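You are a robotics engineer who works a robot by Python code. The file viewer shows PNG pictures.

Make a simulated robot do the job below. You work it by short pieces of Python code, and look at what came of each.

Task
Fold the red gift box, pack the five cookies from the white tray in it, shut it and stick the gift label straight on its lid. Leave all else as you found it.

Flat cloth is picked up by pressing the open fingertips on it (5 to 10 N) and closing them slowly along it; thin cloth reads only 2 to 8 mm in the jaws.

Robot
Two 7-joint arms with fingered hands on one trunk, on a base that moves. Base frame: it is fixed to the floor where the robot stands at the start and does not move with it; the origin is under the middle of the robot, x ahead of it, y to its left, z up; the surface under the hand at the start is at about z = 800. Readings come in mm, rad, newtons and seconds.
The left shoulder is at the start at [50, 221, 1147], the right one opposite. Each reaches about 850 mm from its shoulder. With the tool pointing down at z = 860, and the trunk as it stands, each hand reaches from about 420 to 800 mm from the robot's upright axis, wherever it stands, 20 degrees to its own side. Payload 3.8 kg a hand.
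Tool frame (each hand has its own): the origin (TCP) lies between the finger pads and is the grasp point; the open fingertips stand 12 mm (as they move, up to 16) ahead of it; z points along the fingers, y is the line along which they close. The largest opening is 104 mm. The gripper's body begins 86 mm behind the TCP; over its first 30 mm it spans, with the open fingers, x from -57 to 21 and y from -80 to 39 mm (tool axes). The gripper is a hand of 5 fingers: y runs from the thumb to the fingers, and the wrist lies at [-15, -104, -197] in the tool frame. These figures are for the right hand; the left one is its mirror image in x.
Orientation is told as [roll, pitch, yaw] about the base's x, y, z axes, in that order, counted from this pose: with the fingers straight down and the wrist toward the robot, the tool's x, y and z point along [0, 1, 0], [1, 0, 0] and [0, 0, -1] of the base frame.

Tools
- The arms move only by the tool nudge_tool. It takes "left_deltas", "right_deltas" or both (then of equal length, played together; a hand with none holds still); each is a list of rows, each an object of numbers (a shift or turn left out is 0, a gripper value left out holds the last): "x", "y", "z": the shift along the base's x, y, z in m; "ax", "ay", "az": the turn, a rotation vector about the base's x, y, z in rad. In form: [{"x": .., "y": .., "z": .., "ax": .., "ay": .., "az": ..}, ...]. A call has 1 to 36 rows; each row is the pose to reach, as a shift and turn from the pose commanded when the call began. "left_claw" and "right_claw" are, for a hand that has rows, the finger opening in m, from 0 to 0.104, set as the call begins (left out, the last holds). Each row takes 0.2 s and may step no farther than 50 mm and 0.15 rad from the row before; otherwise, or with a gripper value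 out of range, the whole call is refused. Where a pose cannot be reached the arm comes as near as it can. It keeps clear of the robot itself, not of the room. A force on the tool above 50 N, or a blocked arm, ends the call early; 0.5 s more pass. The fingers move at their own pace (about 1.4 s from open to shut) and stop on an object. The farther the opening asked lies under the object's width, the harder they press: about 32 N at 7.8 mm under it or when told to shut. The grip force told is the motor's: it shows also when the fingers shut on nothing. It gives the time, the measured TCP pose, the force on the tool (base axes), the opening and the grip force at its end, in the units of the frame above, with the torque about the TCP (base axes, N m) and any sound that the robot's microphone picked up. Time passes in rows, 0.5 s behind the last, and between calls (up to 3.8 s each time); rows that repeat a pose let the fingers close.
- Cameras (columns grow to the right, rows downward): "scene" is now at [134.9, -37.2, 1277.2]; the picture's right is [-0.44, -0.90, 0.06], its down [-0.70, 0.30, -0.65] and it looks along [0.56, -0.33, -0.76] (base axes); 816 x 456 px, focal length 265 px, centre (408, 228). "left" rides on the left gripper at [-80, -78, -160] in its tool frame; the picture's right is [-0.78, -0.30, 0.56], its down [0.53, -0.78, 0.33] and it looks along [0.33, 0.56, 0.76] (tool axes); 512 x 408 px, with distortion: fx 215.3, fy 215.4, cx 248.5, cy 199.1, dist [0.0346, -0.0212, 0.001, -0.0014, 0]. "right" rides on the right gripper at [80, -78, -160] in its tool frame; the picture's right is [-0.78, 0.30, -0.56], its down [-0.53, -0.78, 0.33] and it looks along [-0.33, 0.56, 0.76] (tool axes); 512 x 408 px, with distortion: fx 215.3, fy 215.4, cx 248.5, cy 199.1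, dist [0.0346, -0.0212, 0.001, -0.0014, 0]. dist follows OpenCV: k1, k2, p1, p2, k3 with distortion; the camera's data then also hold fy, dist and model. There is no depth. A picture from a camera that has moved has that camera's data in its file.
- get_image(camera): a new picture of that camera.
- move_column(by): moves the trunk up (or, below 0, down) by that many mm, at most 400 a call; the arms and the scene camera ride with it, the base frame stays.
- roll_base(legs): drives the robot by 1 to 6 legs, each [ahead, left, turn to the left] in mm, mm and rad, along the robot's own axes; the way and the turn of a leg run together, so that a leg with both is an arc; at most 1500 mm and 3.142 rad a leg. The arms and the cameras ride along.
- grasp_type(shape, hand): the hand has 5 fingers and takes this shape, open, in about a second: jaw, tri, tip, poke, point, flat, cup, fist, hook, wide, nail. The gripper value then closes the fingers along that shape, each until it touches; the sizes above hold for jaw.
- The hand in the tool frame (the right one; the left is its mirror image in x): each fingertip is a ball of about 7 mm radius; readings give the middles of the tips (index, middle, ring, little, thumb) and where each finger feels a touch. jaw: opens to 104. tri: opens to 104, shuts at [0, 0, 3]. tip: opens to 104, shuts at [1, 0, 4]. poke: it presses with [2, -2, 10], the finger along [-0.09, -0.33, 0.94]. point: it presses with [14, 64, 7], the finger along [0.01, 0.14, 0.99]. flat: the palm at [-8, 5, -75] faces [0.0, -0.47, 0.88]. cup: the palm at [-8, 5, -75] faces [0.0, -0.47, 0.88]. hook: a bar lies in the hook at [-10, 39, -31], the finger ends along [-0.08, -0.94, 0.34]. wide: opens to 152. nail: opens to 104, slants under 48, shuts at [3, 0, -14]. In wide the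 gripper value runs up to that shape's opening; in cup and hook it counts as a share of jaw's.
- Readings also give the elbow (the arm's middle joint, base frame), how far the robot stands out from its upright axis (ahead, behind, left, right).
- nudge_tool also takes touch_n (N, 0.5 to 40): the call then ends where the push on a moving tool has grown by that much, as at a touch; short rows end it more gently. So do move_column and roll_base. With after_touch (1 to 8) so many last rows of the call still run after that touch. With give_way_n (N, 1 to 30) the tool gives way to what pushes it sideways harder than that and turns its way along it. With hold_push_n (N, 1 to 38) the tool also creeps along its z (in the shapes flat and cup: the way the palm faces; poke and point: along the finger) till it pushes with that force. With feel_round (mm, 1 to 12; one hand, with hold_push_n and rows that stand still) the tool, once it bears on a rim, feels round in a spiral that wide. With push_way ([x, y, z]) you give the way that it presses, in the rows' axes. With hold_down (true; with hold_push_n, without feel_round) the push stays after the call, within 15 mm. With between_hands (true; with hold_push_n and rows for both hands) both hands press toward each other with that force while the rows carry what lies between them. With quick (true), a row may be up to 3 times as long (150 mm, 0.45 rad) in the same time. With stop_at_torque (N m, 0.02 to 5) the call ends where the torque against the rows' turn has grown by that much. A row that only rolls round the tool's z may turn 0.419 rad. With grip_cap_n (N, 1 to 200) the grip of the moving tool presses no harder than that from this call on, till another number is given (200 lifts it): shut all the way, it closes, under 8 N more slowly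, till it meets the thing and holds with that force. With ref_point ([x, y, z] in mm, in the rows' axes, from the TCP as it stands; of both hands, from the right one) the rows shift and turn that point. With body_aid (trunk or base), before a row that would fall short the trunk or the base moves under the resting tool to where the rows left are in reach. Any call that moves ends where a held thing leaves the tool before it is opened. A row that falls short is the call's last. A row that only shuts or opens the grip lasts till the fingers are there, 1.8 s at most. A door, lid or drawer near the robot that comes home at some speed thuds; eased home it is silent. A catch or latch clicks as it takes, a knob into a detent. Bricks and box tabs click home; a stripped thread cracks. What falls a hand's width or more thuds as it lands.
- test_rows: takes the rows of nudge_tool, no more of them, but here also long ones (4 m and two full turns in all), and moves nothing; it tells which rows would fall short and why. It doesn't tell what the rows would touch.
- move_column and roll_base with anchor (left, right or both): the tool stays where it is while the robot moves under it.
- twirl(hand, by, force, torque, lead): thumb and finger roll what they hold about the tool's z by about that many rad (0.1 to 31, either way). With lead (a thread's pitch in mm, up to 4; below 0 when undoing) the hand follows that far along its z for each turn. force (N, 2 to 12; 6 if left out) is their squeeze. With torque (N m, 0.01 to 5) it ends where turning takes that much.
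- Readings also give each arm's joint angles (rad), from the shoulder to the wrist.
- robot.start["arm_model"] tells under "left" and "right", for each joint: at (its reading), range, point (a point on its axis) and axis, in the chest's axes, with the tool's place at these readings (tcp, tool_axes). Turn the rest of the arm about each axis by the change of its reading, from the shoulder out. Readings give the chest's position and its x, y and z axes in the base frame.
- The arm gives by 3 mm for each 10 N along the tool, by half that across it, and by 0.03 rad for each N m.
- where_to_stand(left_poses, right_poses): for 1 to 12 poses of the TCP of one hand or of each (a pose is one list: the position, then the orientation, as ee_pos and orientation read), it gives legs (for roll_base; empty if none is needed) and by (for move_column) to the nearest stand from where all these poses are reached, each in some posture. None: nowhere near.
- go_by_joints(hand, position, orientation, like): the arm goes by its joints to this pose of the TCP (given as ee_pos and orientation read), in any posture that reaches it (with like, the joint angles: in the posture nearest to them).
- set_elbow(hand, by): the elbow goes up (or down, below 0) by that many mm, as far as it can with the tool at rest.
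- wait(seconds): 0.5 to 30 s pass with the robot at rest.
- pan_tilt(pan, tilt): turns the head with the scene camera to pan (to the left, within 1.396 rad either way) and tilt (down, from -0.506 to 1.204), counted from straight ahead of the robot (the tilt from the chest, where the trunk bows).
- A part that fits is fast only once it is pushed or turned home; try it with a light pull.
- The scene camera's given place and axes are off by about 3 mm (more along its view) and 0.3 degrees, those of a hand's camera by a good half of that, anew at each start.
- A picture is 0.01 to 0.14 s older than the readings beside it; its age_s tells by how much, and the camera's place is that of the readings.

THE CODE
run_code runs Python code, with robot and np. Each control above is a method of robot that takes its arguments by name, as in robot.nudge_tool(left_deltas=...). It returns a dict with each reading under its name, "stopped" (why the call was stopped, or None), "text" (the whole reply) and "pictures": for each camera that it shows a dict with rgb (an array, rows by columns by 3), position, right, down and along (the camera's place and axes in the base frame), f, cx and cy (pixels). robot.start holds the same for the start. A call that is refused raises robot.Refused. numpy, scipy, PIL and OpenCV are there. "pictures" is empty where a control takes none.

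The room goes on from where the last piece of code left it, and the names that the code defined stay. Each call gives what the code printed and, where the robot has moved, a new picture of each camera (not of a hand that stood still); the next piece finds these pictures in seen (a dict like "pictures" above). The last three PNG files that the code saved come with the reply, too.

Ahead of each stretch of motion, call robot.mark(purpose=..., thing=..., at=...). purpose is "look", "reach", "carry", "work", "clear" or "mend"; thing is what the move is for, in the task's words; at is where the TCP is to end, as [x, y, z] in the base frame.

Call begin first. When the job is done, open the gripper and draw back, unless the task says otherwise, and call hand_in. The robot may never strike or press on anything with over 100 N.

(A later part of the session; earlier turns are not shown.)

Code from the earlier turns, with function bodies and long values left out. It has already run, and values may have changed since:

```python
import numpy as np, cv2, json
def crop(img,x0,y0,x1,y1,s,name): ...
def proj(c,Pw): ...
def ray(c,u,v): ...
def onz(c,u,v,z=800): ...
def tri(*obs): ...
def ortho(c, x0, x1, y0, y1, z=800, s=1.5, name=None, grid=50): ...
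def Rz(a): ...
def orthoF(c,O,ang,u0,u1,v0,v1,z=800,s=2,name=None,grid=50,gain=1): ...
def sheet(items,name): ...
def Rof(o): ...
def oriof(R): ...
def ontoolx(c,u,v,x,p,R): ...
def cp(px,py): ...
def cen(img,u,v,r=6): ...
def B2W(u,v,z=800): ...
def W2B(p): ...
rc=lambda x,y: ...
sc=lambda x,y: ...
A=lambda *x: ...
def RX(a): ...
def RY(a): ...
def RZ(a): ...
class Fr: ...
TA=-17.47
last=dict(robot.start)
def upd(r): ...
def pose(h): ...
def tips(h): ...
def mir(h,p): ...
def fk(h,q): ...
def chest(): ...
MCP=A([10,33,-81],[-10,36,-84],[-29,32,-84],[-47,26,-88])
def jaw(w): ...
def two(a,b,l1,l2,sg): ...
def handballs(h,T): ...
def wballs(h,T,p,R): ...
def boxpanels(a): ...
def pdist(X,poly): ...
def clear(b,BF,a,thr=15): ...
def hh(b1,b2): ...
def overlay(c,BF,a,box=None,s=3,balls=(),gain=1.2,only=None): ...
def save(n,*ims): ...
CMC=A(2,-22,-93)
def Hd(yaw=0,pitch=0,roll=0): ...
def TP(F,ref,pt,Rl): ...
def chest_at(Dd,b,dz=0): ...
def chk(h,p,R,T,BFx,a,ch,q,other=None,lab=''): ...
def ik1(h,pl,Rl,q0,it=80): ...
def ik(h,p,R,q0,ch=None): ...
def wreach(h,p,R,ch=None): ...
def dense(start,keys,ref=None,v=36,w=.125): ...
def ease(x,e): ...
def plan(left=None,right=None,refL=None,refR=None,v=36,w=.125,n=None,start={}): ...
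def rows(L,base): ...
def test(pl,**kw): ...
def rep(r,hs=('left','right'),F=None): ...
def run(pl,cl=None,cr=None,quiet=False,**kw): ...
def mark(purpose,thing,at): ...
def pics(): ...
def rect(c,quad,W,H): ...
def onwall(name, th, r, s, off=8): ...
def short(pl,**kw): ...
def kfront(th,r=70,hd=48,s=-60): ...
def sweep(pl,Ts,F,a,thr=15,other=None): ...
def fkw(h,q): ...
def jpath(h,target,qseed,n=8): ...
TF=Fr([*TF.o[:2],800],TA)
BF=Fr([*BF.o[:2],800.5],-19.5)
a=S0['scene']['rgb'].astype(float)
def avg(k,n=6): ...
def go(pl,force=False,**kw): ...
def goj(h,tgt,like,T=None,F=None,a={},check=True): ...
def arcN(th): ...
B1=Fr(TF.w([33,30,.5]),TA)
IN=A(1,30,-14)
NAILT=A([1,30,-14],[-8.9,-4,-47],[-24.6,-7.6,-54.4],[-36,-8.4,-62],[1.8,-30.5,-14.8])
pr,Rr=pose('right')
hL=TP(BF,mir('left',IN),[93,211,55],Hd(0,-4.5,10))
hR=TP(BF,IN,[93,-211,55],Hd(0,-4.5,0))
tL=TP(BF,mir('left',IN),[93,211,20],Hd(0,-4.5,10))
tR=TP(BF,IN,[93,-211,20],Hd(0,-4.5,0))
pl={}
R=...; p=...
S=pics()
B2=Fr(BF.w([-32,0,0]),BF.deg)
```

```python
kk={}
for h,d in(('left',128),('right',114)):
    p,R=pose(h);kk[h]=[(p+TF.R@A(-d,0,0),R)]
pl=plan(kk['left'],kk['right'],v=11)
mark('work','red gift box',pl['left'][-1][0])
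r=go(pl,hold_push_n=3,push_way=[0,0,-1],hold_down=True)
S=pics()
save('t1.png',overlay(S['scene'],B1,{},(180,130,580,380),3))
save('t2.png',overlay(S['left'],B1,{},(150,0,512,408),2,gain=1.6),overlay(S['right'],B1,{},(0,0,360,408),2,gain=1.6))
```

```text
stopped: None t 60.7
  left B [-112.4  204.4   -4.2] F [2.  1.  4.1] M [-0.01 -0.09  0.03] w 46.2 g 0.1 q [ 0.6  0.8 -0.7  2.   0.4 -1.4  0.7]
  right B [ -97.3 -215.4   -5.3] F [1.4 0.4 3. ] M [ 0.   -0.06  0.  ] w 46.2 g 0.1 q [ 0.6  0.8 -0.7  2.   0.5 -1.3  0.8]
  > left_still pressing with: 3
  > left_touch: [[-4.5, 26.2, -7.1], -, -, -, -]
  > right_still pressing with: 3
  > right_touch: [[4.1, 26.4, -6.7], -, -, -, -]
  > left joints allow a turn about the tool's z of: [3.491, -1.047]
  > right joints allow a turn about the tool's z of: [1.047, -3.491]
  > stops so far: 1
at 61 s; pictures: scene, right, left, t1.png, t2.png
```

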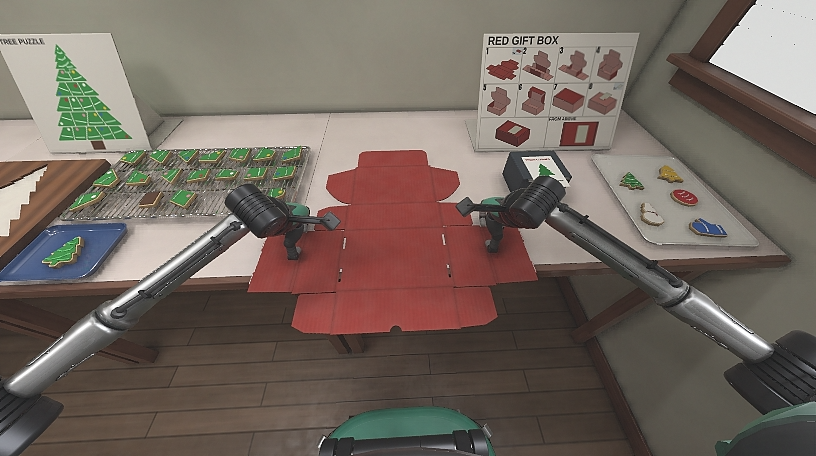

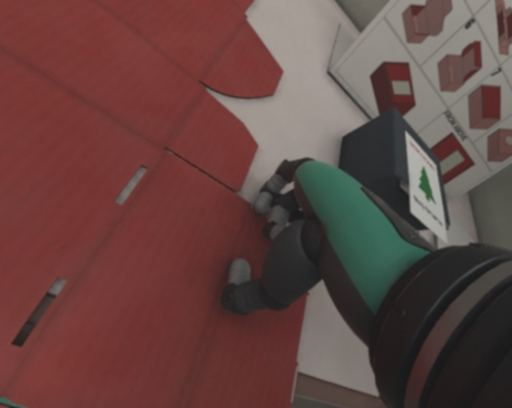

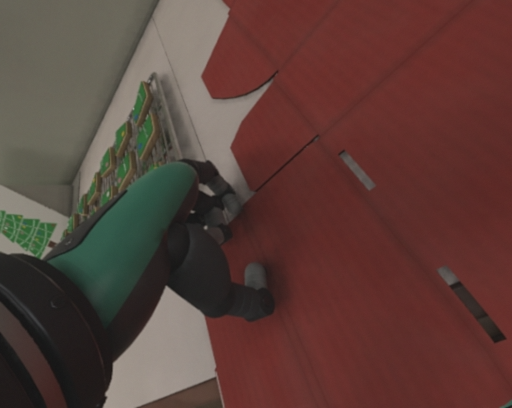

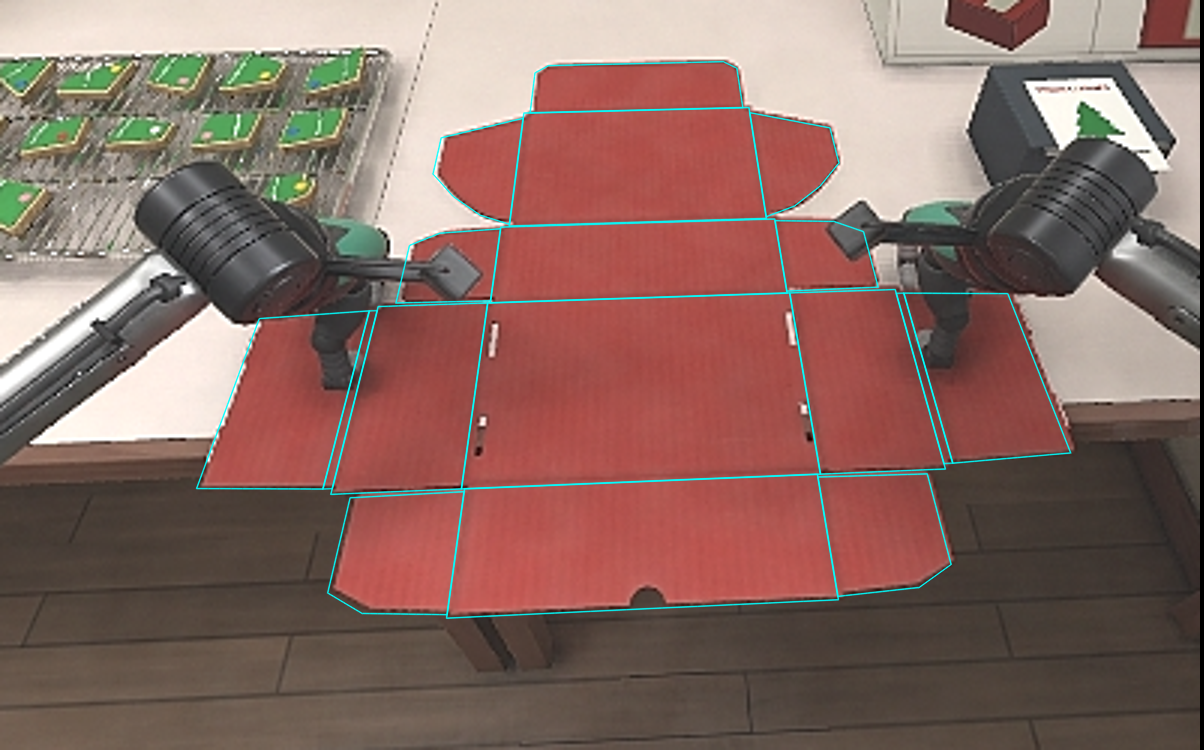

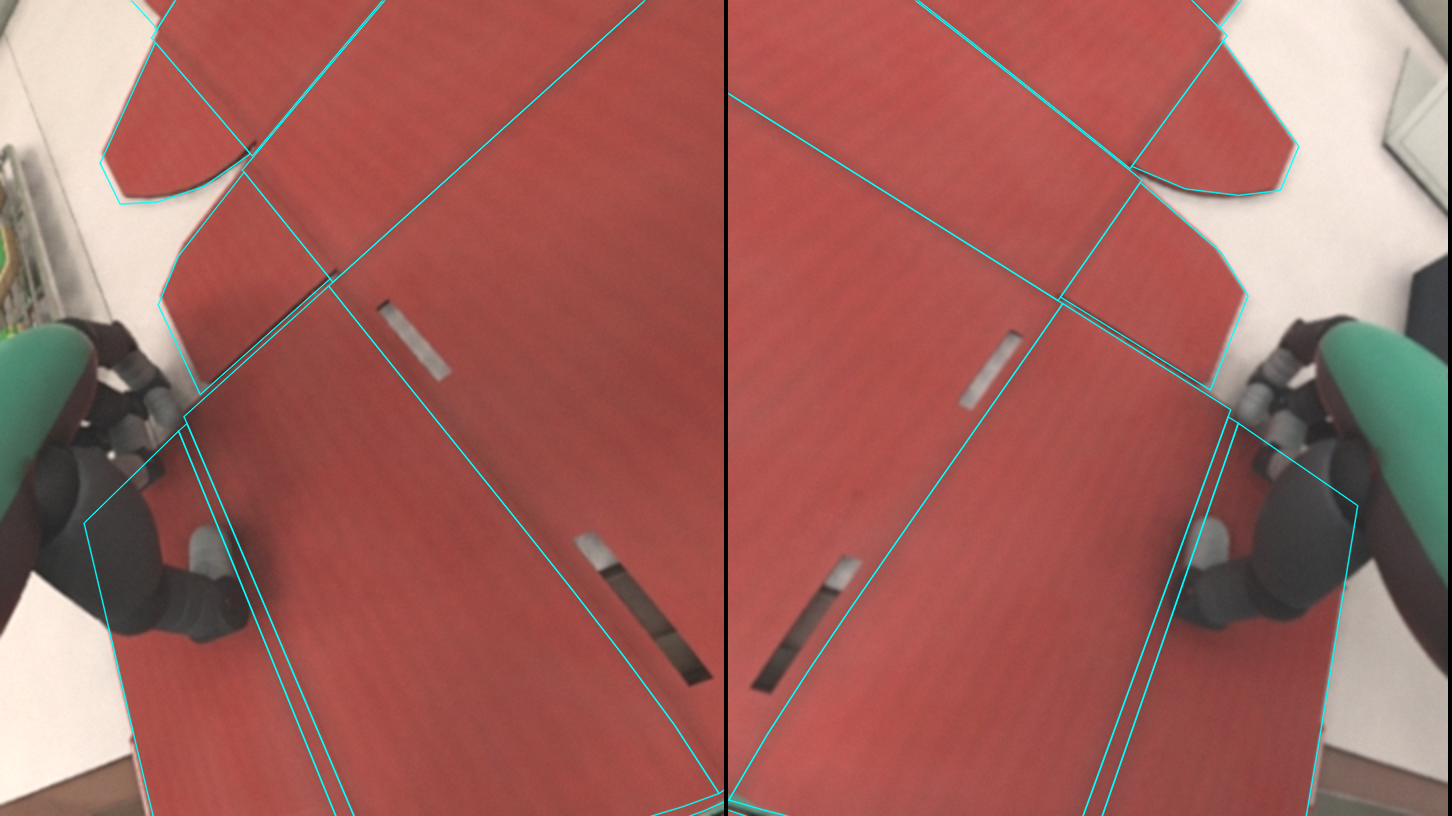

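```python
BF=B1
TNL=A(1.3,-30.8,-14.6)
p,R=pose('left');pr,Rr=pose('right')
HL=Hd(-12,0)
hL=TP(BF,[0,0,12.2],[-25,45,32],HL)
hR=TP(BF,TNL,[150,-235,85],Hd(45,20))
pl=plan([(p+[0,0,30]+BF.R@A(4,0,0),R),TP(BF,[0,0,0],[10,130,55],Hd(-6,0,4)),hL],[(pr+[0,0,30]+BF.R@A(4,0,0),Rr),hR],v=30)
print(short(pl),sweep(pl,{'left':NAILT,'right':NAILT},BF,{},thr=25))
mark('reach','red gift box',hL[0]-[0,0,30])
r=go(pl,quiet=True)
r=upd(robot.grasp_type(shape='jaw',hand='left'))
r=go(plan([TP(BF,[0,0,12.2],[-25,45,7],HL)],n=5),cl=70,quiet=True)
p,R=pose('left')
r=run({'left':[(p-[0,0,d],R) for d in(2,4,4,4)]},hold_push_n=6,hold_down=True);print(tips('left'))
```

```text
N=10 every row is in reach {'l:backL': (16, 'i2', 0), 'l:sideL': (10, 'i2', 0), 'l:ridgeL': (11, 'i2', 0), 'l:inL': (11, 'i2', 0), 'l:rack': (12, 'r1', 0), 'l:table': (13, 'i2', 0), 'r:backR': (22, 'i2', 0), 'r:sideR': (14, 'i2', 0), 'r:ridgeR': (12, 'i2', 0), 'r:inR': (12, 'i2', 0), 'r:table': (14, 'i2', 0), 'hands': (177, 'cam', 'cam', 0)}
  off right [-2.1 -0.2 -2.4] 0.6
stopped: None t 66.9
  left B [-23.8  42.8  13.9] F [1.2 1.  8.3] M [0.02 0.1  0.01] w 70.5 g 0.0 q [ 0.6  0.6 -0.9  2.2  0.2 -1.5  0.8]
  > left_mean force: [0.83, 0.2, 7.84]
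  > left_still pressing with: 6
  > left_touch: [-, [10.1, 41.0, 11.7], -, -, [-4.2, -48.0, 11.3]]
  > right_mean force: [0.17, -0.1, -0.25]
  > left joints allow a turn about the tool's z of: [4.014, -0.873]
  > stops so far: 1
  off left [-0.  -2.2 -1.8] 0.3
[[ -6.3  41.7   3.3]
 [ 11.1  41.7   3.4]
 [ 27.   42.3   0.6]
 [ 42.5  42.4 -12.1]
 [  0.2 -43.    2.2]]
at 67 s; pictures: scene, right, left
```

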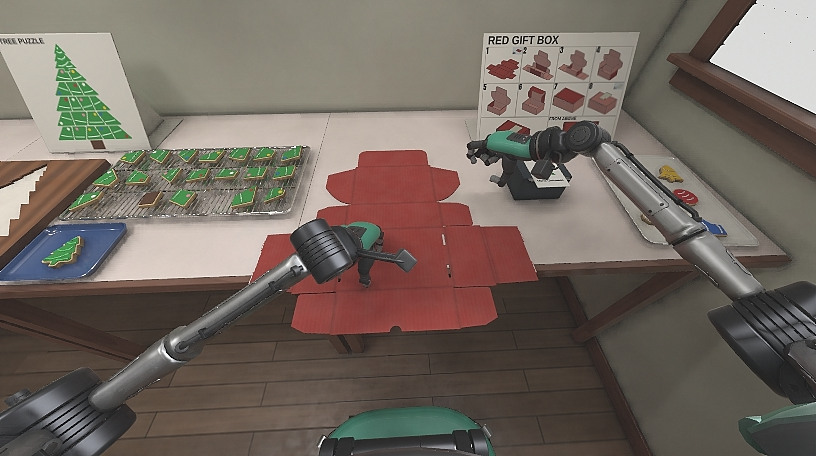

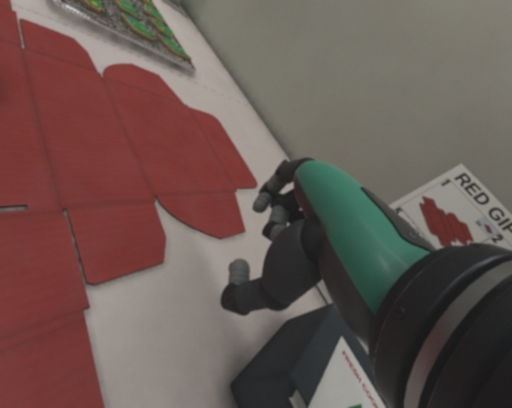

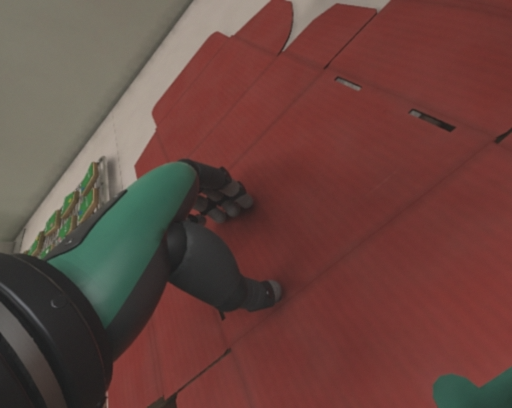

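```python
def about(po,F,pt,Rl):
    c=F.w(pt);Rw=F.R@Rl@F.R.T;return c+Rw@(po[0]-c),Rw@po[1]
L0=pose('left')
pl={'left':[about(L0,BF,[-33,0,0],RY(-t)) for t in(1,3,5.5,8,10.5,12.5,14)]}
mark('work','red gift box',pl['left'][-1][0])
r=go(pl,hold_push_n=6,hold_down=True)
def tilted(F,t):
    o,R=about((F.o,F.R),F,[-33,0,0],RY(-t));return Fr(o,F.deg,R)
S=pics();BT=tilted(BF,14)
save('t1.png',overlay(S['scene'],BT,{},(220,90,580,380),3))
save('t2.png',overlay(S['left'],BT,{},(100,0,512,408),2,gain=1.6),overlay(S['right'],BT,{},(0,0,360,408),2,gain=1.6))
```

```text
stopped: None t 68.8
  left B [-29.5  43.9  19. ] F [-0.2  0.9  9.2] M [0.08 0.29 0.  ] w 69.9 g 0.0 q [ 0.5  0.7 -1.   2.3 -0.1 -1.3  0.9]
  > left_still pressing with: 6
  > left_touch: [-, [7.9, 41.7, 12.0], -, -, [-2.6, -47.6, 11.4]]
  > left joints allow a turn about the tool's z of: [4.538, -1.571]
  > stops so far: 1
  off left [-2.   1.   3.3] 0.8
at 69 s; pictures: scene, left, t1.png, t2.png
```

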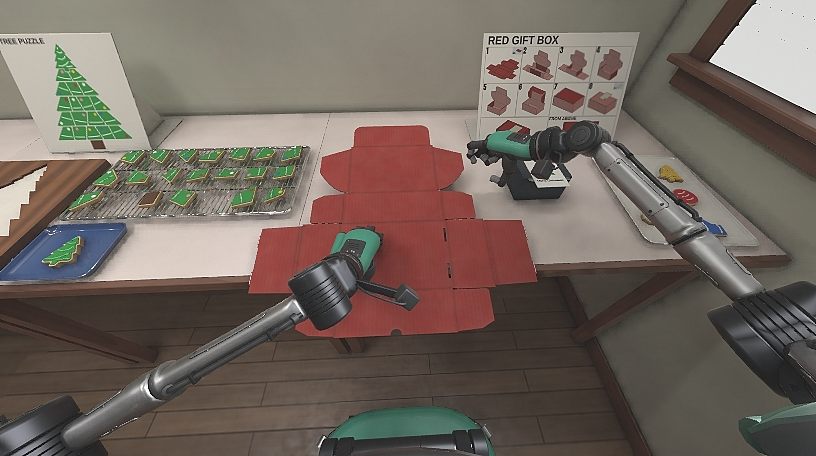

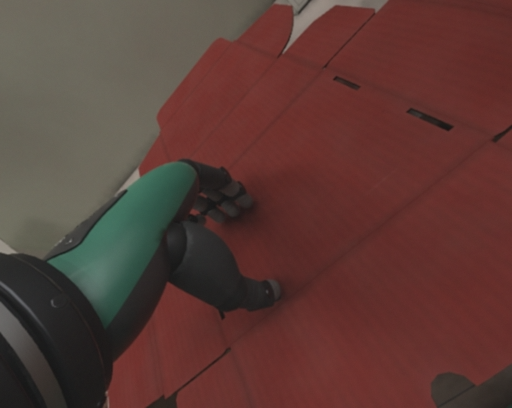

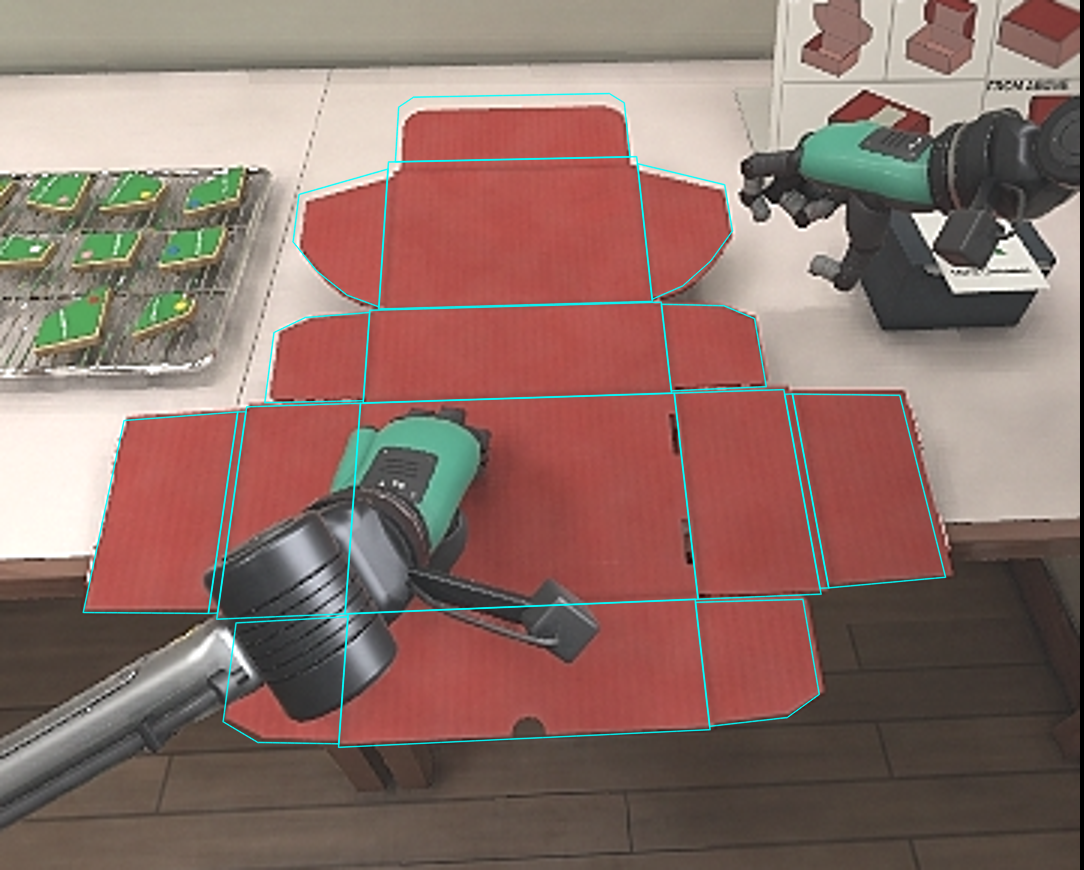

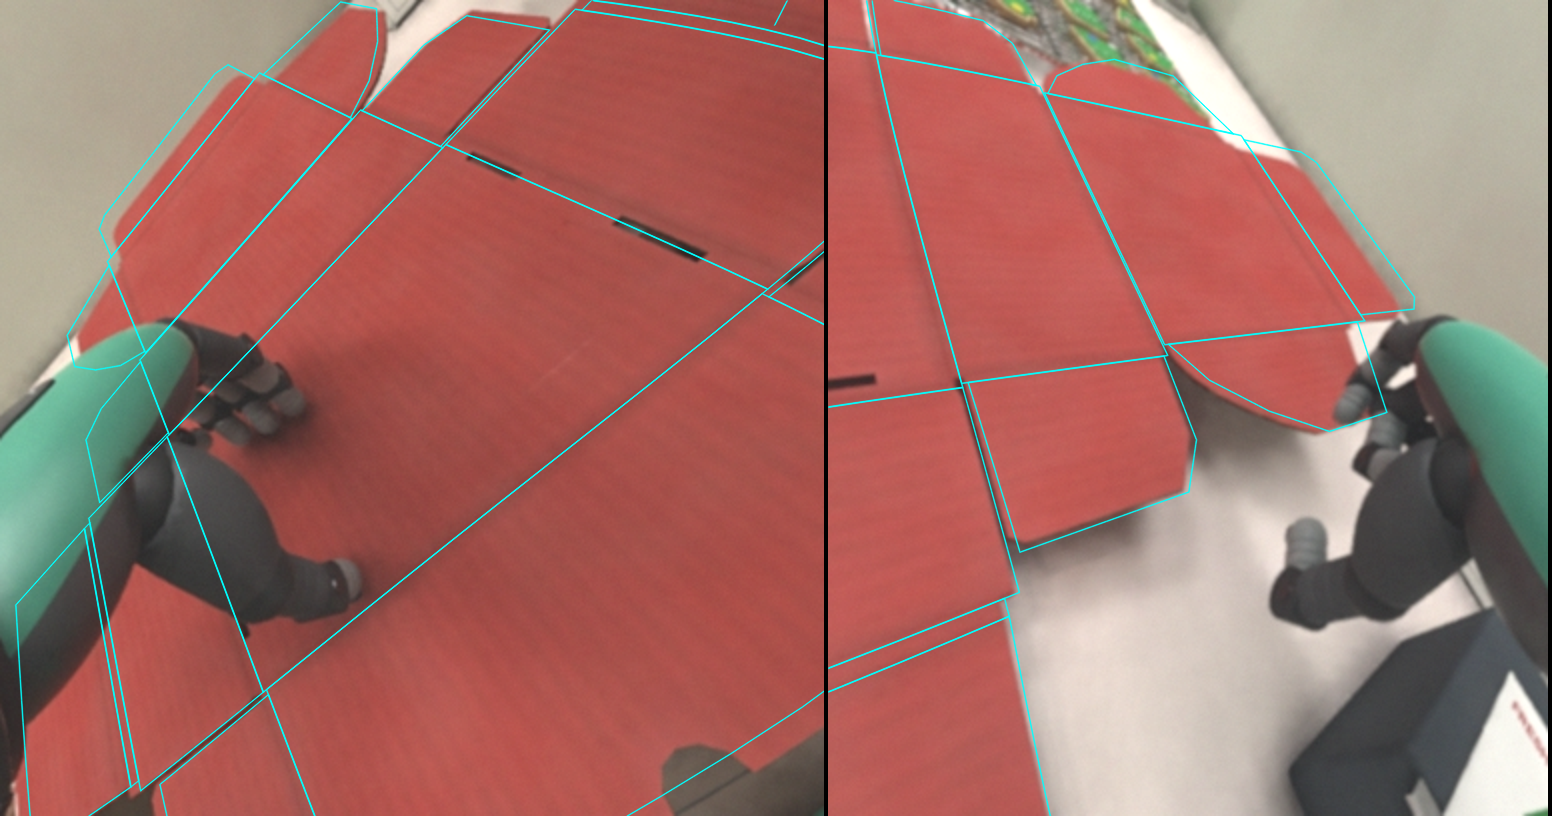

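```python
_hb=handballs
def handballs(h,T):
    if T[1][2]>-35: return _hb(h,T)
    it,tt=T[0],T[4];sl=it[2]<-8
    caps=[]
    if sl: ji=[MCP[0],A(6,it[1]+21,-39),it+A(1,15,-4),it];jt=[CMC,A(2,tt[1]*.6-25,-56),tt+A(0,-21,-7.5),tt]
    else: ji=[MCP[0],two(MCP[0],it,48,40,1),it+A(0,0,-14),it];jt=[CMC,two(CMC,tt,45,56,-1),tt+A(0,4,-20),tt]
    caps+=[(ji[0],ji[1],10,9,0),(ji[1],ji[2],8.5,7.5,1),(ji[2],ji[3],7.5,7,1)]
    for i in(1,2,3):
        pip=MCP[i]+A(0,-.12,.99)*[0,50,49,43][i];dip=pip+A(0,-25,2);caps+=[(MCP[i],pip,10,9,3*i),(pip,dip,8.5,7.5,3*i+1),(dip,T[i],7.5,7,3*i+1)]
    for i in range(4): caps.append((MCP[i],A(-15+(MCP[i][0]+18)*.6,-45,-120),12,15,2))
    caps+=[(jt[0],jt[1],18,13,12),(jt[1],jt[2],10,10,13),(jt[2],jt[3],8.5,7.5,13),(A(-15,-58,-130),A(-15,-104,-197),30,42,14),(A(80,-78,-160),A(86,-88,-174),16,18,15),(A(80,-88,-174),A(0,-80,-160),8,10,15)]
    out=[]
    for a,b,r1,r2,k in caps:
        for s in np.linspace(0,1,max(2,int(np.linalg.norm(b-a)/6))): out.append([*(a+(b-a)*s),r1+(r2-r1)*s,k])
    out=np.array(out)
    if h=='left': out[:,0]*=-1
    return out
bR=wballs('right',NAILT,*pose('right'))
save('t1.png',overlay(S['scene'],BT,None,(455,110,625,210),5,gain=1.6),overlay(S['scene'],BT,None,(455,110,625,210),5,[bR[::2]],gain=1.6))
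def hingeF(F,pt,Rl):
    o,R=about((F.o,F.R),F,pt,Rl);return Fr(o,F.deg,R)
def kback(th,F=None,off=0,du=0):
    F=F or BF;LF=hingeF(F,[78,0,1],RY(-th))
    hd=np.interp(th,[15,70],[62,85]);pt=np.interp(th,[15,70],[27,45]);lag=np.interp(th,[20,110],[0,30])
    return TP(LF,TNL,A(238,-166,-7.5)+A(-.45,-.9,0)*du+A(0,0,off),RY(lag)@Hd(hd,pt))
BT=tilted(BF,13)
pre=[kback(0,BT,-3,42),kback(0,BT,-3,0)]
print([BF.l(k[0]).round() for k in pre],[round(wreach('right',*k)) for k in pre])
arc=[kback(t) for t in range(22,121,7)]
pl=plan(None,pre,v=15);print(short(pl),sweep(pl,{'right':NAILT},BT,{}))
print(short(plan(None,pre+arc)))
bl=wballs('left',jaw(70),*TP(BF,[0,0,12.2],[-10,25,2.5],Hd(-12,-2)));q=np.array(last['right_joint angles'])
for t in range(22,121,14): q,b=chk('right',*kback(t),NAILT,BF,{'back':t},None,q,bl,lab=str(t));print('   L',clear(bl,BF,{'back':t}))
```

```text
[array([ 231., -174.,   51.]), array([ 250., -137.,   56.])] [583, 593]
N=9 every row is in reach {'hands': (230, 'l2', 'cam', 8), 'r:dustR': (-4, 't2', 8), 'r:lid': (10, 'i2', 8)}
N=19 every row is in reach
22 r err 0 0.00 q [ 0.9  0.4 -0.4  0.9  1.8 -1.  -1.8] mg 0.76 elb [-190. -320.  180.] {'lid': (14, 'i2'), 'dustR': (-5, 't2')} (210, 'palm', 'palm')
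   L {'base': (0, 'm2'), 'table': (3, 'm2')}
36 r err 0 0.00 q [ 0.8  0.4 -0.3  1.   1.9 -1.1 -1.9] mg 0.79 elb [-210. -330.  170.] {'dustR': (-3, 't2')} (193, 'i1', 'palm')
   L {'base': (0, 'm2'), 'table': (3, 'm2')}
50 r err 0 0.00 q [ 0.8  0.4 -0.3  1.1  2.  -1.2 -2.1] mg 0.82 elb [-220. -340.  150.] {'dustR': (-2, 't2')} (173, 'i1', 'palm')
   L {'base': (0, 'm2'), 'table': (3, 'm2')}
64 r err 0 0.00 q [ 0.7  0.4 -0.2  1.3  2.  -1.3 -2.2] mg 0.70 elb [-240. -350.  150.] {'dustR': (0, 't2')} (157, 'i2', 'palm')
   L {'base': (0, 'm2'), 'table': (3, 'm2')}
78 r err 0 0.00 q [ 0.6  0.5 -0.1  1.5  2.  -1.3 -2.3] mg 0.67 elb [-270. -360.  130.] {'dustR': (0, 't2')} (143, 'i2', 'palm')
   L {'base': (0, 'm2'), 'table': (3, 'm2')}
92 r err 0 0.00 q [ 0.4  0.5 -0.   1.7  2.  -1.3 -2.4] mg 0.59 elb [-310. -360.  110.] {'dustR': (-1, 't2')} (112, 'i1', 'cam')
   L {'base': (0, 'm2'), 'back': (14, 'r1'), 'table': (3, 'm2')}
106 r err 0 0.00 q [ 0.2  0.4  0.1  1.8  2.  -1.4 -2.6] mg 0.43 elb [-350. -350.   90.] {'dustR': (-1, 't2')} (82, 'i1', 'cam')
   L {'base': (0, 'm2'), 'back': (-2, 'l1'), 'lid': (2, 'l1'), 'table': (3, 'm2')}
120 r err 0 0.00 q [ 0.1  0.3  0.2  1.9  2.  -1.5 -2.8] mg 0.16 elb [-390. -320.   80.] {'dustR': (-1, 'r2')} (69, 'i2', 'cam')
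   L {'base': (0, 'm2'), 'back': (-10, 'm1'), 'lid': (-13, 'palm'), 'tuck': (9, 'wrist'), 'table': (3, 'm2')}
at 69 s; pictures: scene, t1.png
```

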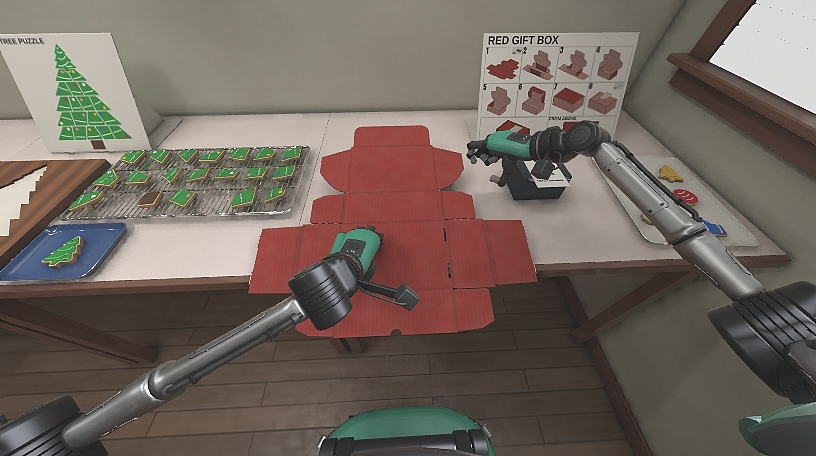

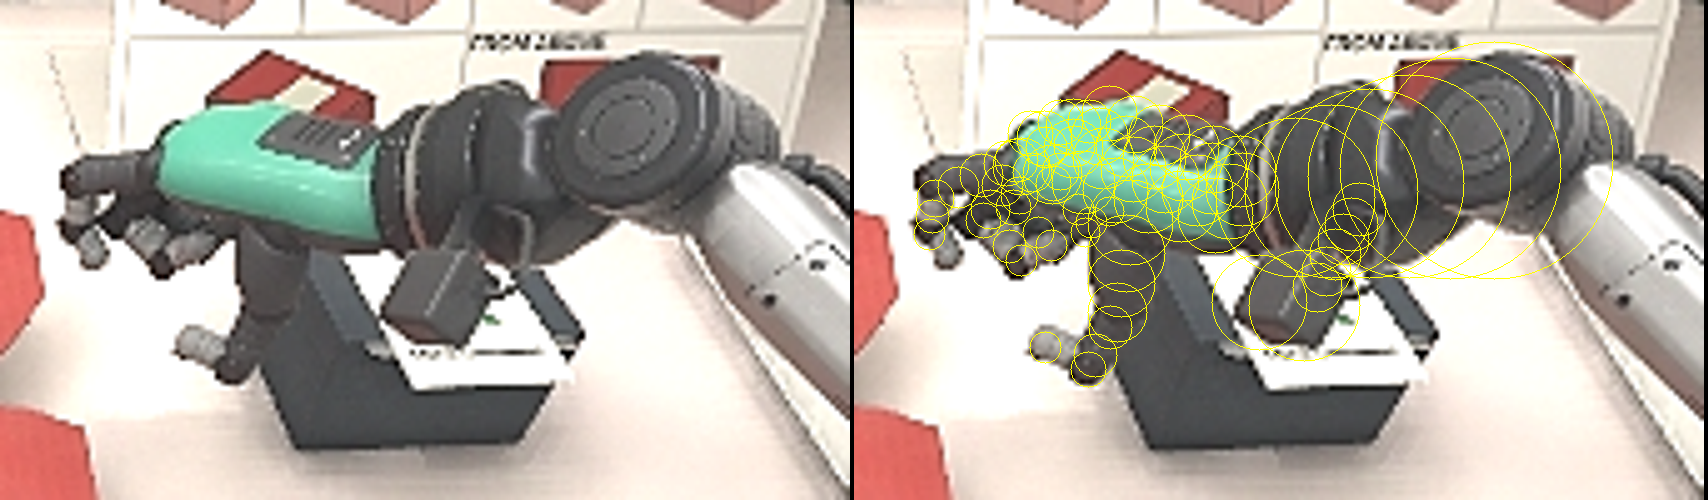

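```python
def kback(th,F=None,off=0,du=0):
    F=F or BF;LF=hingeF(F,[78,0,1],RY(-th))
    hd=np.interp(th,[15,70],[64,85]);pt=np.interp(th,[15,70],[36,48]);lag=np.interp(th,[20,110],[0,28])
    return TP(LF,TNL,A(240,-167,-7.5)+A(-.4,-.92,0)*du+A(0,0,off),RY(lag)@Hd(hd,pt))
pre=[kback(0,BT,-5,42),kback(0,BT,-5,1)]
pl=plan(None,pre,v=15);print(short(pl),sweep(pl,{'right':NAILT},BT,{}))
print(short(plan(None,pre+[kback(t) for t in range(22,121,7)])))
mark('reach','red gift box',pre[-1][0])
r=go(pl)
S=pics()
save('t1.png',overlay(S['scene'],BT,None,(400,110,570,220),4,gain=1.4),overlay(S['right'],BT,None,(150,150,330,330),4,gain=1.6))
```

```text
N=9 every row is in reach {'hands': (242, 'l2', 'cam', 8), 'r:dustR': (-1, 't2', 8), 'r:disp': (1, 'wrist', 5), 'r:label': (3, 'wrist', 5)}
N=20 every row is in reach
stopped: None t 71.1
  right B [ 249.5 -138.1   59.9] F [-1.7  0.7 -0.2] M [0.01 0.01 0.  ] w 45.4 g 0.0 q [ 1.   0.3 -0.4  0.6  1.9 -1.1 -1.8]
  > left_still pressing with: 6
  > left_touch: [-, [6.7, 42.1, 11.8], -, -, [-4.4, -47.8, 11.3]]
  > right joints allow a turn about the tool's z of: [0.698, -0.175]
  > stops so far: 1
at 71 s; pictures: scene, right, t1.png
```

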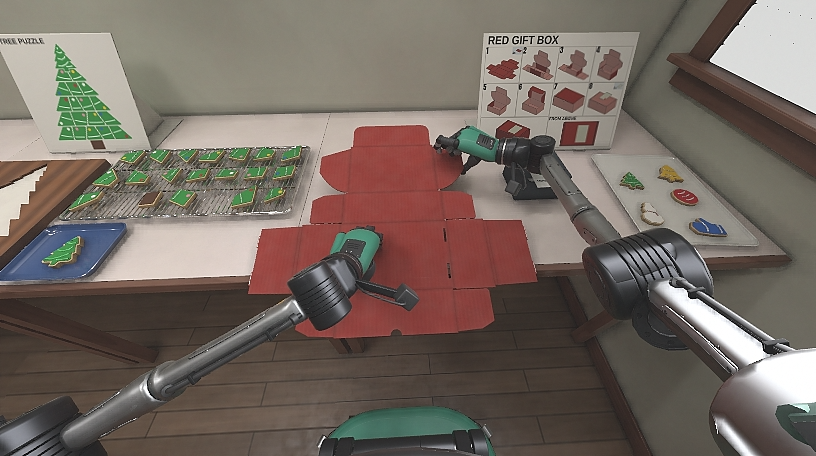

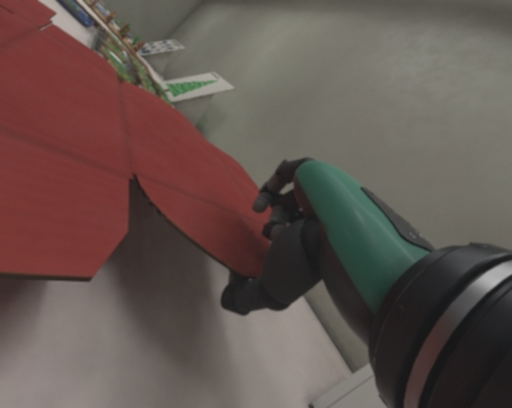

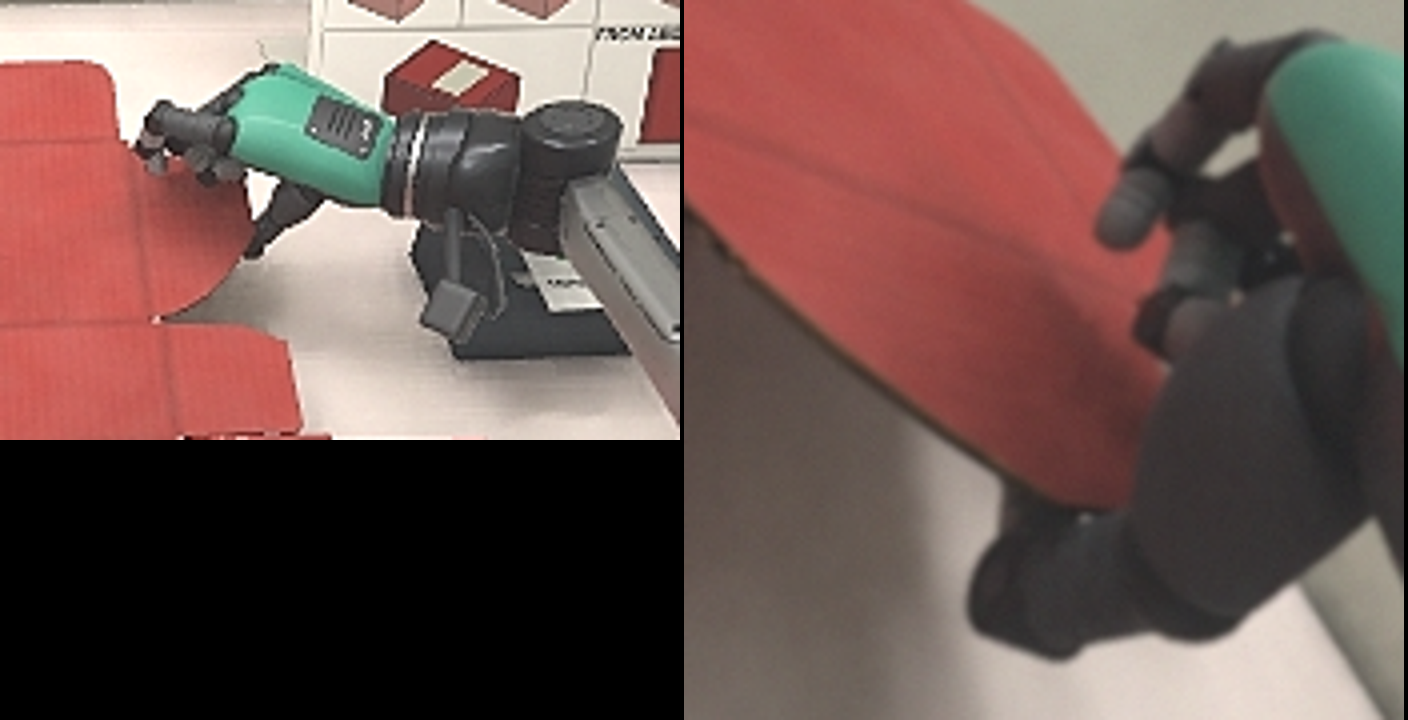

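```python
def go(pl,force=False,Ts=None,amin=10,**kw):
    s=short(pl)
    if 'every row' not in s and not force: raise Exception('not run: '+s)
    sw=sweep(pl,Ts or {h:mir(h,tips(h)) for h in pl},BF,{},thr=amin)
    bad={k:v for k,v in sw.items() if (k[2:] in('disp','label','rack','card','rwall') or k=='hands') and v[0]<amin}
    if bad and not force: raise Exception('not run: '+str(bad))
    return run(pl,**kw)
L1=pose('left')
end=TP(BF,[0,0,12.2],[-24,32,2.5],Hd(0,-1.5))
k=[about(L1,BF,[-33,0,0],RY(t)) for t in(3,6,9,12,14)]
end=(end[0]+(k[-1][0]-L0[0])*[0,0,1],end[1])
pl=plan(k+[end],v=4,w=.04);pl['left']+=[pl['left'][-1]]*2
mark('work','red gift box',end[0])
r=go(pl,hold_push_n=14,hold_down=True,cl=98);print(tips('left'));rep(r,('right',))
S=pics()
save('t1.png',overlay(S['scene'],BF,{'back':18},(220,90,580,380),3))
save('t2.png',overlay(S['left'],BF,{'back':18},(100,0,512,408),2,gain=1.6),overlay(S['right'],BF,{'back':18},(0,0,360,408),2,gain=1.6))
```

```text
stopped: None t 74.4
  left B [-18.6  30.3  13.7] F [ 4. -1. 15.] M [ 0.05 -0.77 -0.19] w 93.2 g 0.1 q [ 0.6  0.5 -0.9  2.1  0.1 -1.6  1. ]
  > left_mean force: [3.65, -2.43, 14.93]
  > left_still pressing with: 14
  > left_touch: [-, [9.0, 59.1, 11.1], -, -, [-1.1, -52.9, 10.1]]
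  > right_mean force: [0.27, 0.37, -1.8]
  > right_touch: [-, -, -, -, [2.4, -26.8, -18.6]]
  > left joints allow a turn about the tool's z of: [4.189, -0.873]
  > stops so far: 1
  off left [ 5.1 -1.7 -4.6] 2.5
[[ -5.6  55.5   3.5]
 [ 12.1  56.2   3.7]
 [ 27.4  56.    1.2]
 [ 41.4  52.4 -17.2]
 [ -1.1 -52.8   3. ]]
stopped: None t 74.4
  right B [ 249.9 -138.2   59.5] F [ 0.  -0.1 -2.7] M [ 0.01 -0.05  0.01] w 46.0 g 0.2 q [ 1.   0.3 -0.4  0.6  1.9 -1.1 -1.8]
  > left_mean force: [3.65, -2.43, 14.93]
  > left_still pressing with: 14
  > left_touch: [-, [9.0, 59.1, 11.1], -, -, [-1.1, -52.9, 10.1]]
  > right_mean force: [0.27, 0.37, -1.8]
  > right_touch: [-, -, -, -, [2.4, -26.8, -18.6]]
  > left joints allow a turn about the tool's z of: [4.189, -0.873]
  > stops so far: 1
at 74 s; pictures: scene, left, t1.png, t2.png
```

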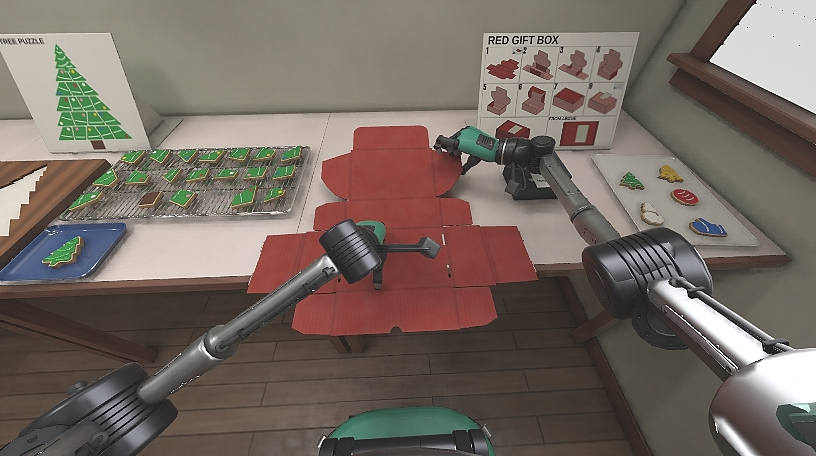

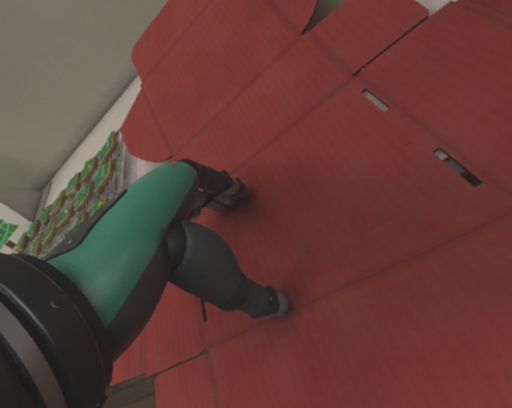

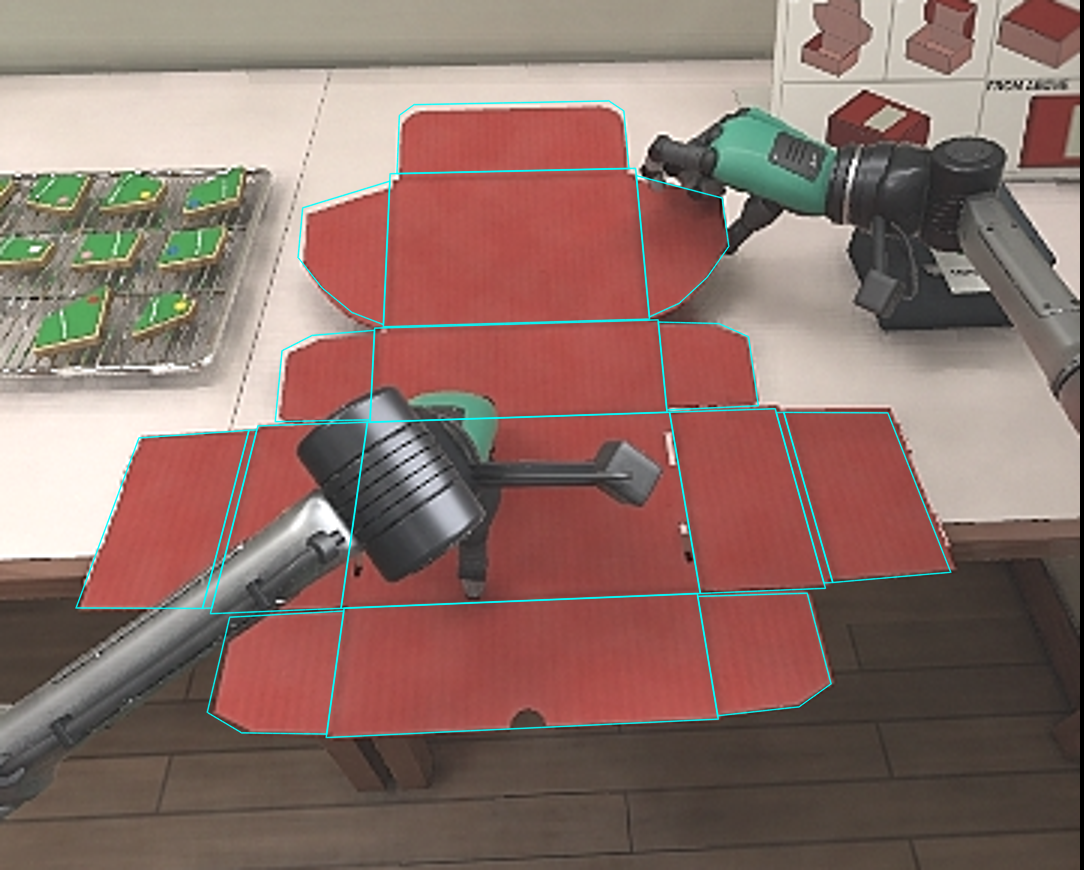

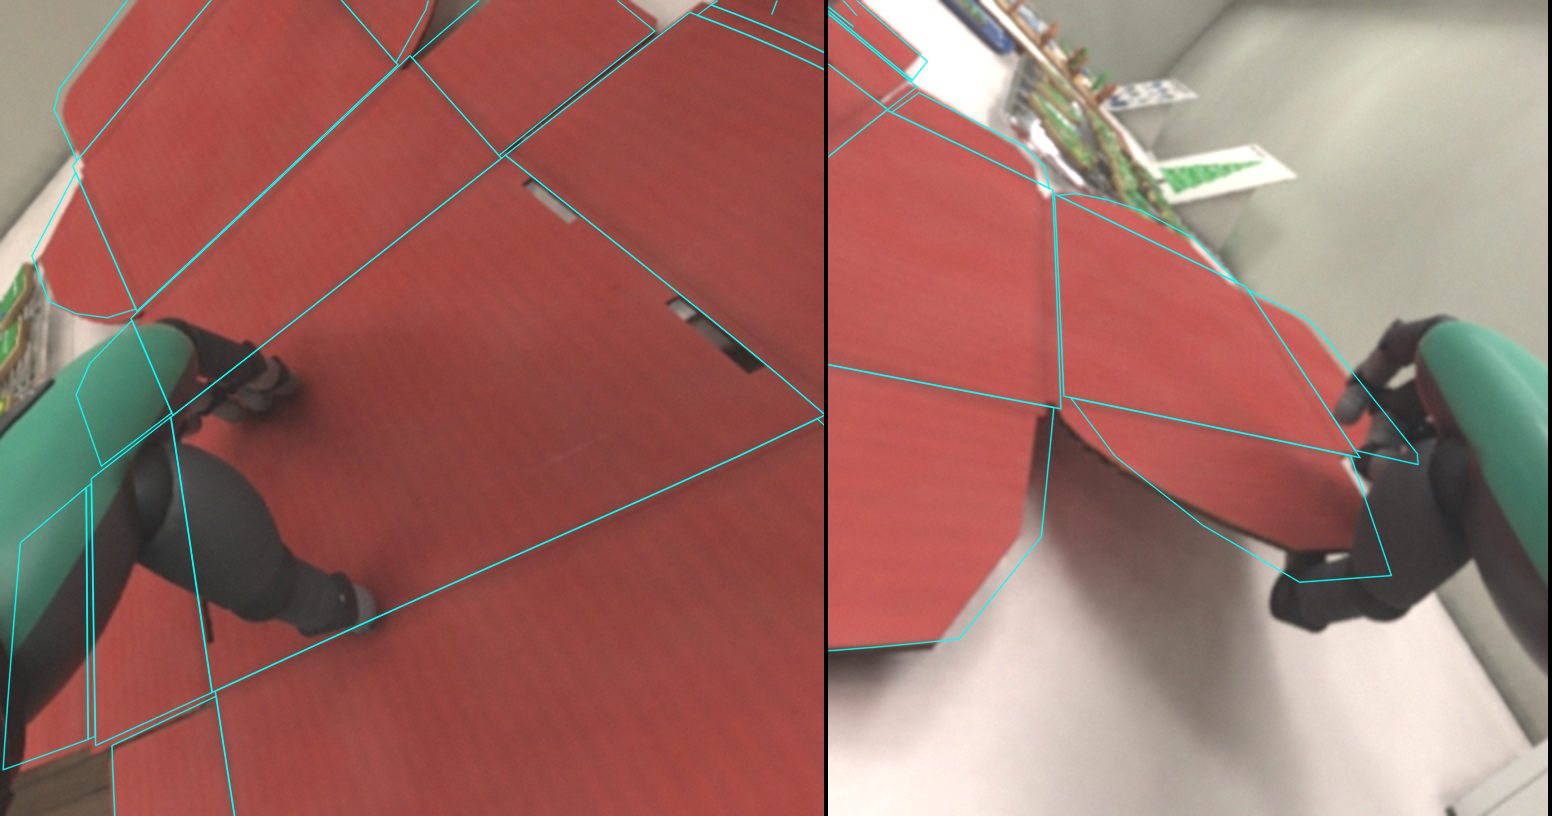

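```python
pl=plan(None,[kback(t) for t in range(23,66,7)],v=14)
mark('work','red gift box',kback(110)[0])
r=go(pl);print(tips('right')[4]);rep(r,('left',))
S=pics();a={'back':60,'dustR':8}
save('t1.png',overlay(S['scene'],BF,a,(220,20,580,380),3))
save('t2.png',overlay(S['left'],BF,a,(0,0,512,408),2,gain=1.6),overlay(S['right'],BF,a,(0,0,360,408),2,gain=1.6))
```

```text
Traceback (most recent call last):
  File "code44", line 4, in <module>
    r=go(pl);print(tips('right')[4]);rep(r,('left',))
  File "code43", line 7, in go
    if bad and not force: raise Exception('not run: '+str(bad))
                          ^^^^^^^^^^^^^^^^^^^^^^^^^^^^^^^^^^^^^
Exception: not run: {'r:disp': (3, 'wrist', 1), 'r:label': (2, 'wrist', 1)}
at 74 s; pictures: scene
```

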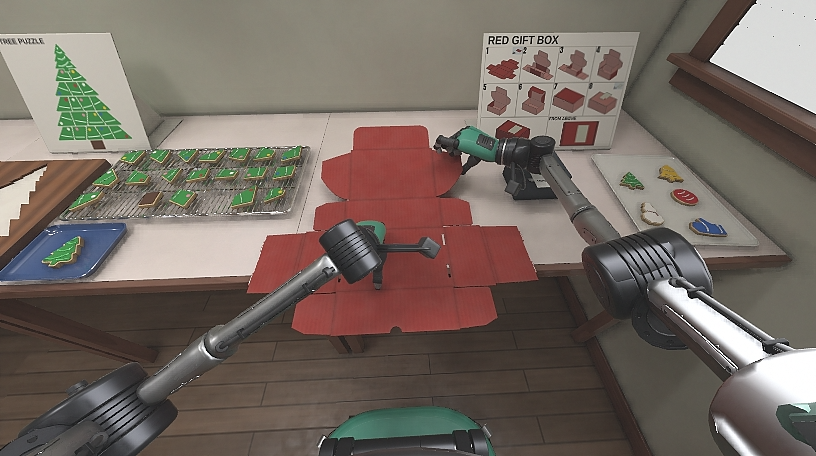

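```python
def kback(th,F=None,off=0,du=0):
    F=F or BF;LF=hingeF(F,[78,0,1],RY(-th))
    hd=np.interp(th,[20,80],[64,88]);pt=np.interp(th,[20,45,100],[34,32,48]);lag=np.interp(th,[20,40,110],[7,16,30])
    return TP(LF,TNL,A(240,-167,-7.5)+A(-.4,-.92,0)*du+A(0,0,off),RY(lag)@Hd(hd,pt))
W0=A(-15,-104,-197);p,R=pose('right');print('now',TF.l(p+R@W0).round())
for t in range(23,121,10):
    p,R=kback(t);print(t,TF.l(p+R@W0).round(),TF.l(p+R@A(83,-83,-167)).round(),clear(wballs('right',NAILT,p,R),BF,{'back':t-4,'dustR':10},30))
print(short(plan(None,[kback(t) for t in range(23,121,7)],v=14)))
```

```text
now [ 188. -295.  138.]
23 [ 184. -291.  151.] [ 115. -219.  119.] {'lid': (28, 'i2'), 'dustR': (-2, 't2'), 'disp': (20, 'wrist'), 'label': (22, 'wrist')}
33 [ 173. -293.  174.] [ 103. -226.  134.] {'lid': (26, 'i2'), 'dustR': (-2, 't2')}
43 [ 157. -294.  196.] [  88. -233.  146.] {'lid': (24, 'i2'), 'dustR': (-2, 't2')}
53 [ 137. -300.  205.] [  71. -245.  144.] {'lid': (26, 'i2'), 'dustR': (-2, 't2')}
63 [ 117. -306.  210.] [  57. -257.  140.] {'lid': (29, 'i2'), 'dustR': (-2, 't2')}
73 [  97. -311.  214.] [  43. -268.  135.] {'dustR': (-2, 't2')}
83 [  74. -315.  213.] [  29. -276.  127.] {'dustR': (-2, 't2')}
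93 [  47. -319.  203.] [  14. -280.  112.] {'dustR': (-2, 't2')}
103 [  20. -322.  189.] [  -1. -282.   95.] {'dustR': (-2, 't2')}
113 [ -10. -322.  172.] [ -18. -282.   75.] {'dustR': (-2, 't2')}
N=22 every row is in reach
at 74 s; pictures: scene
```

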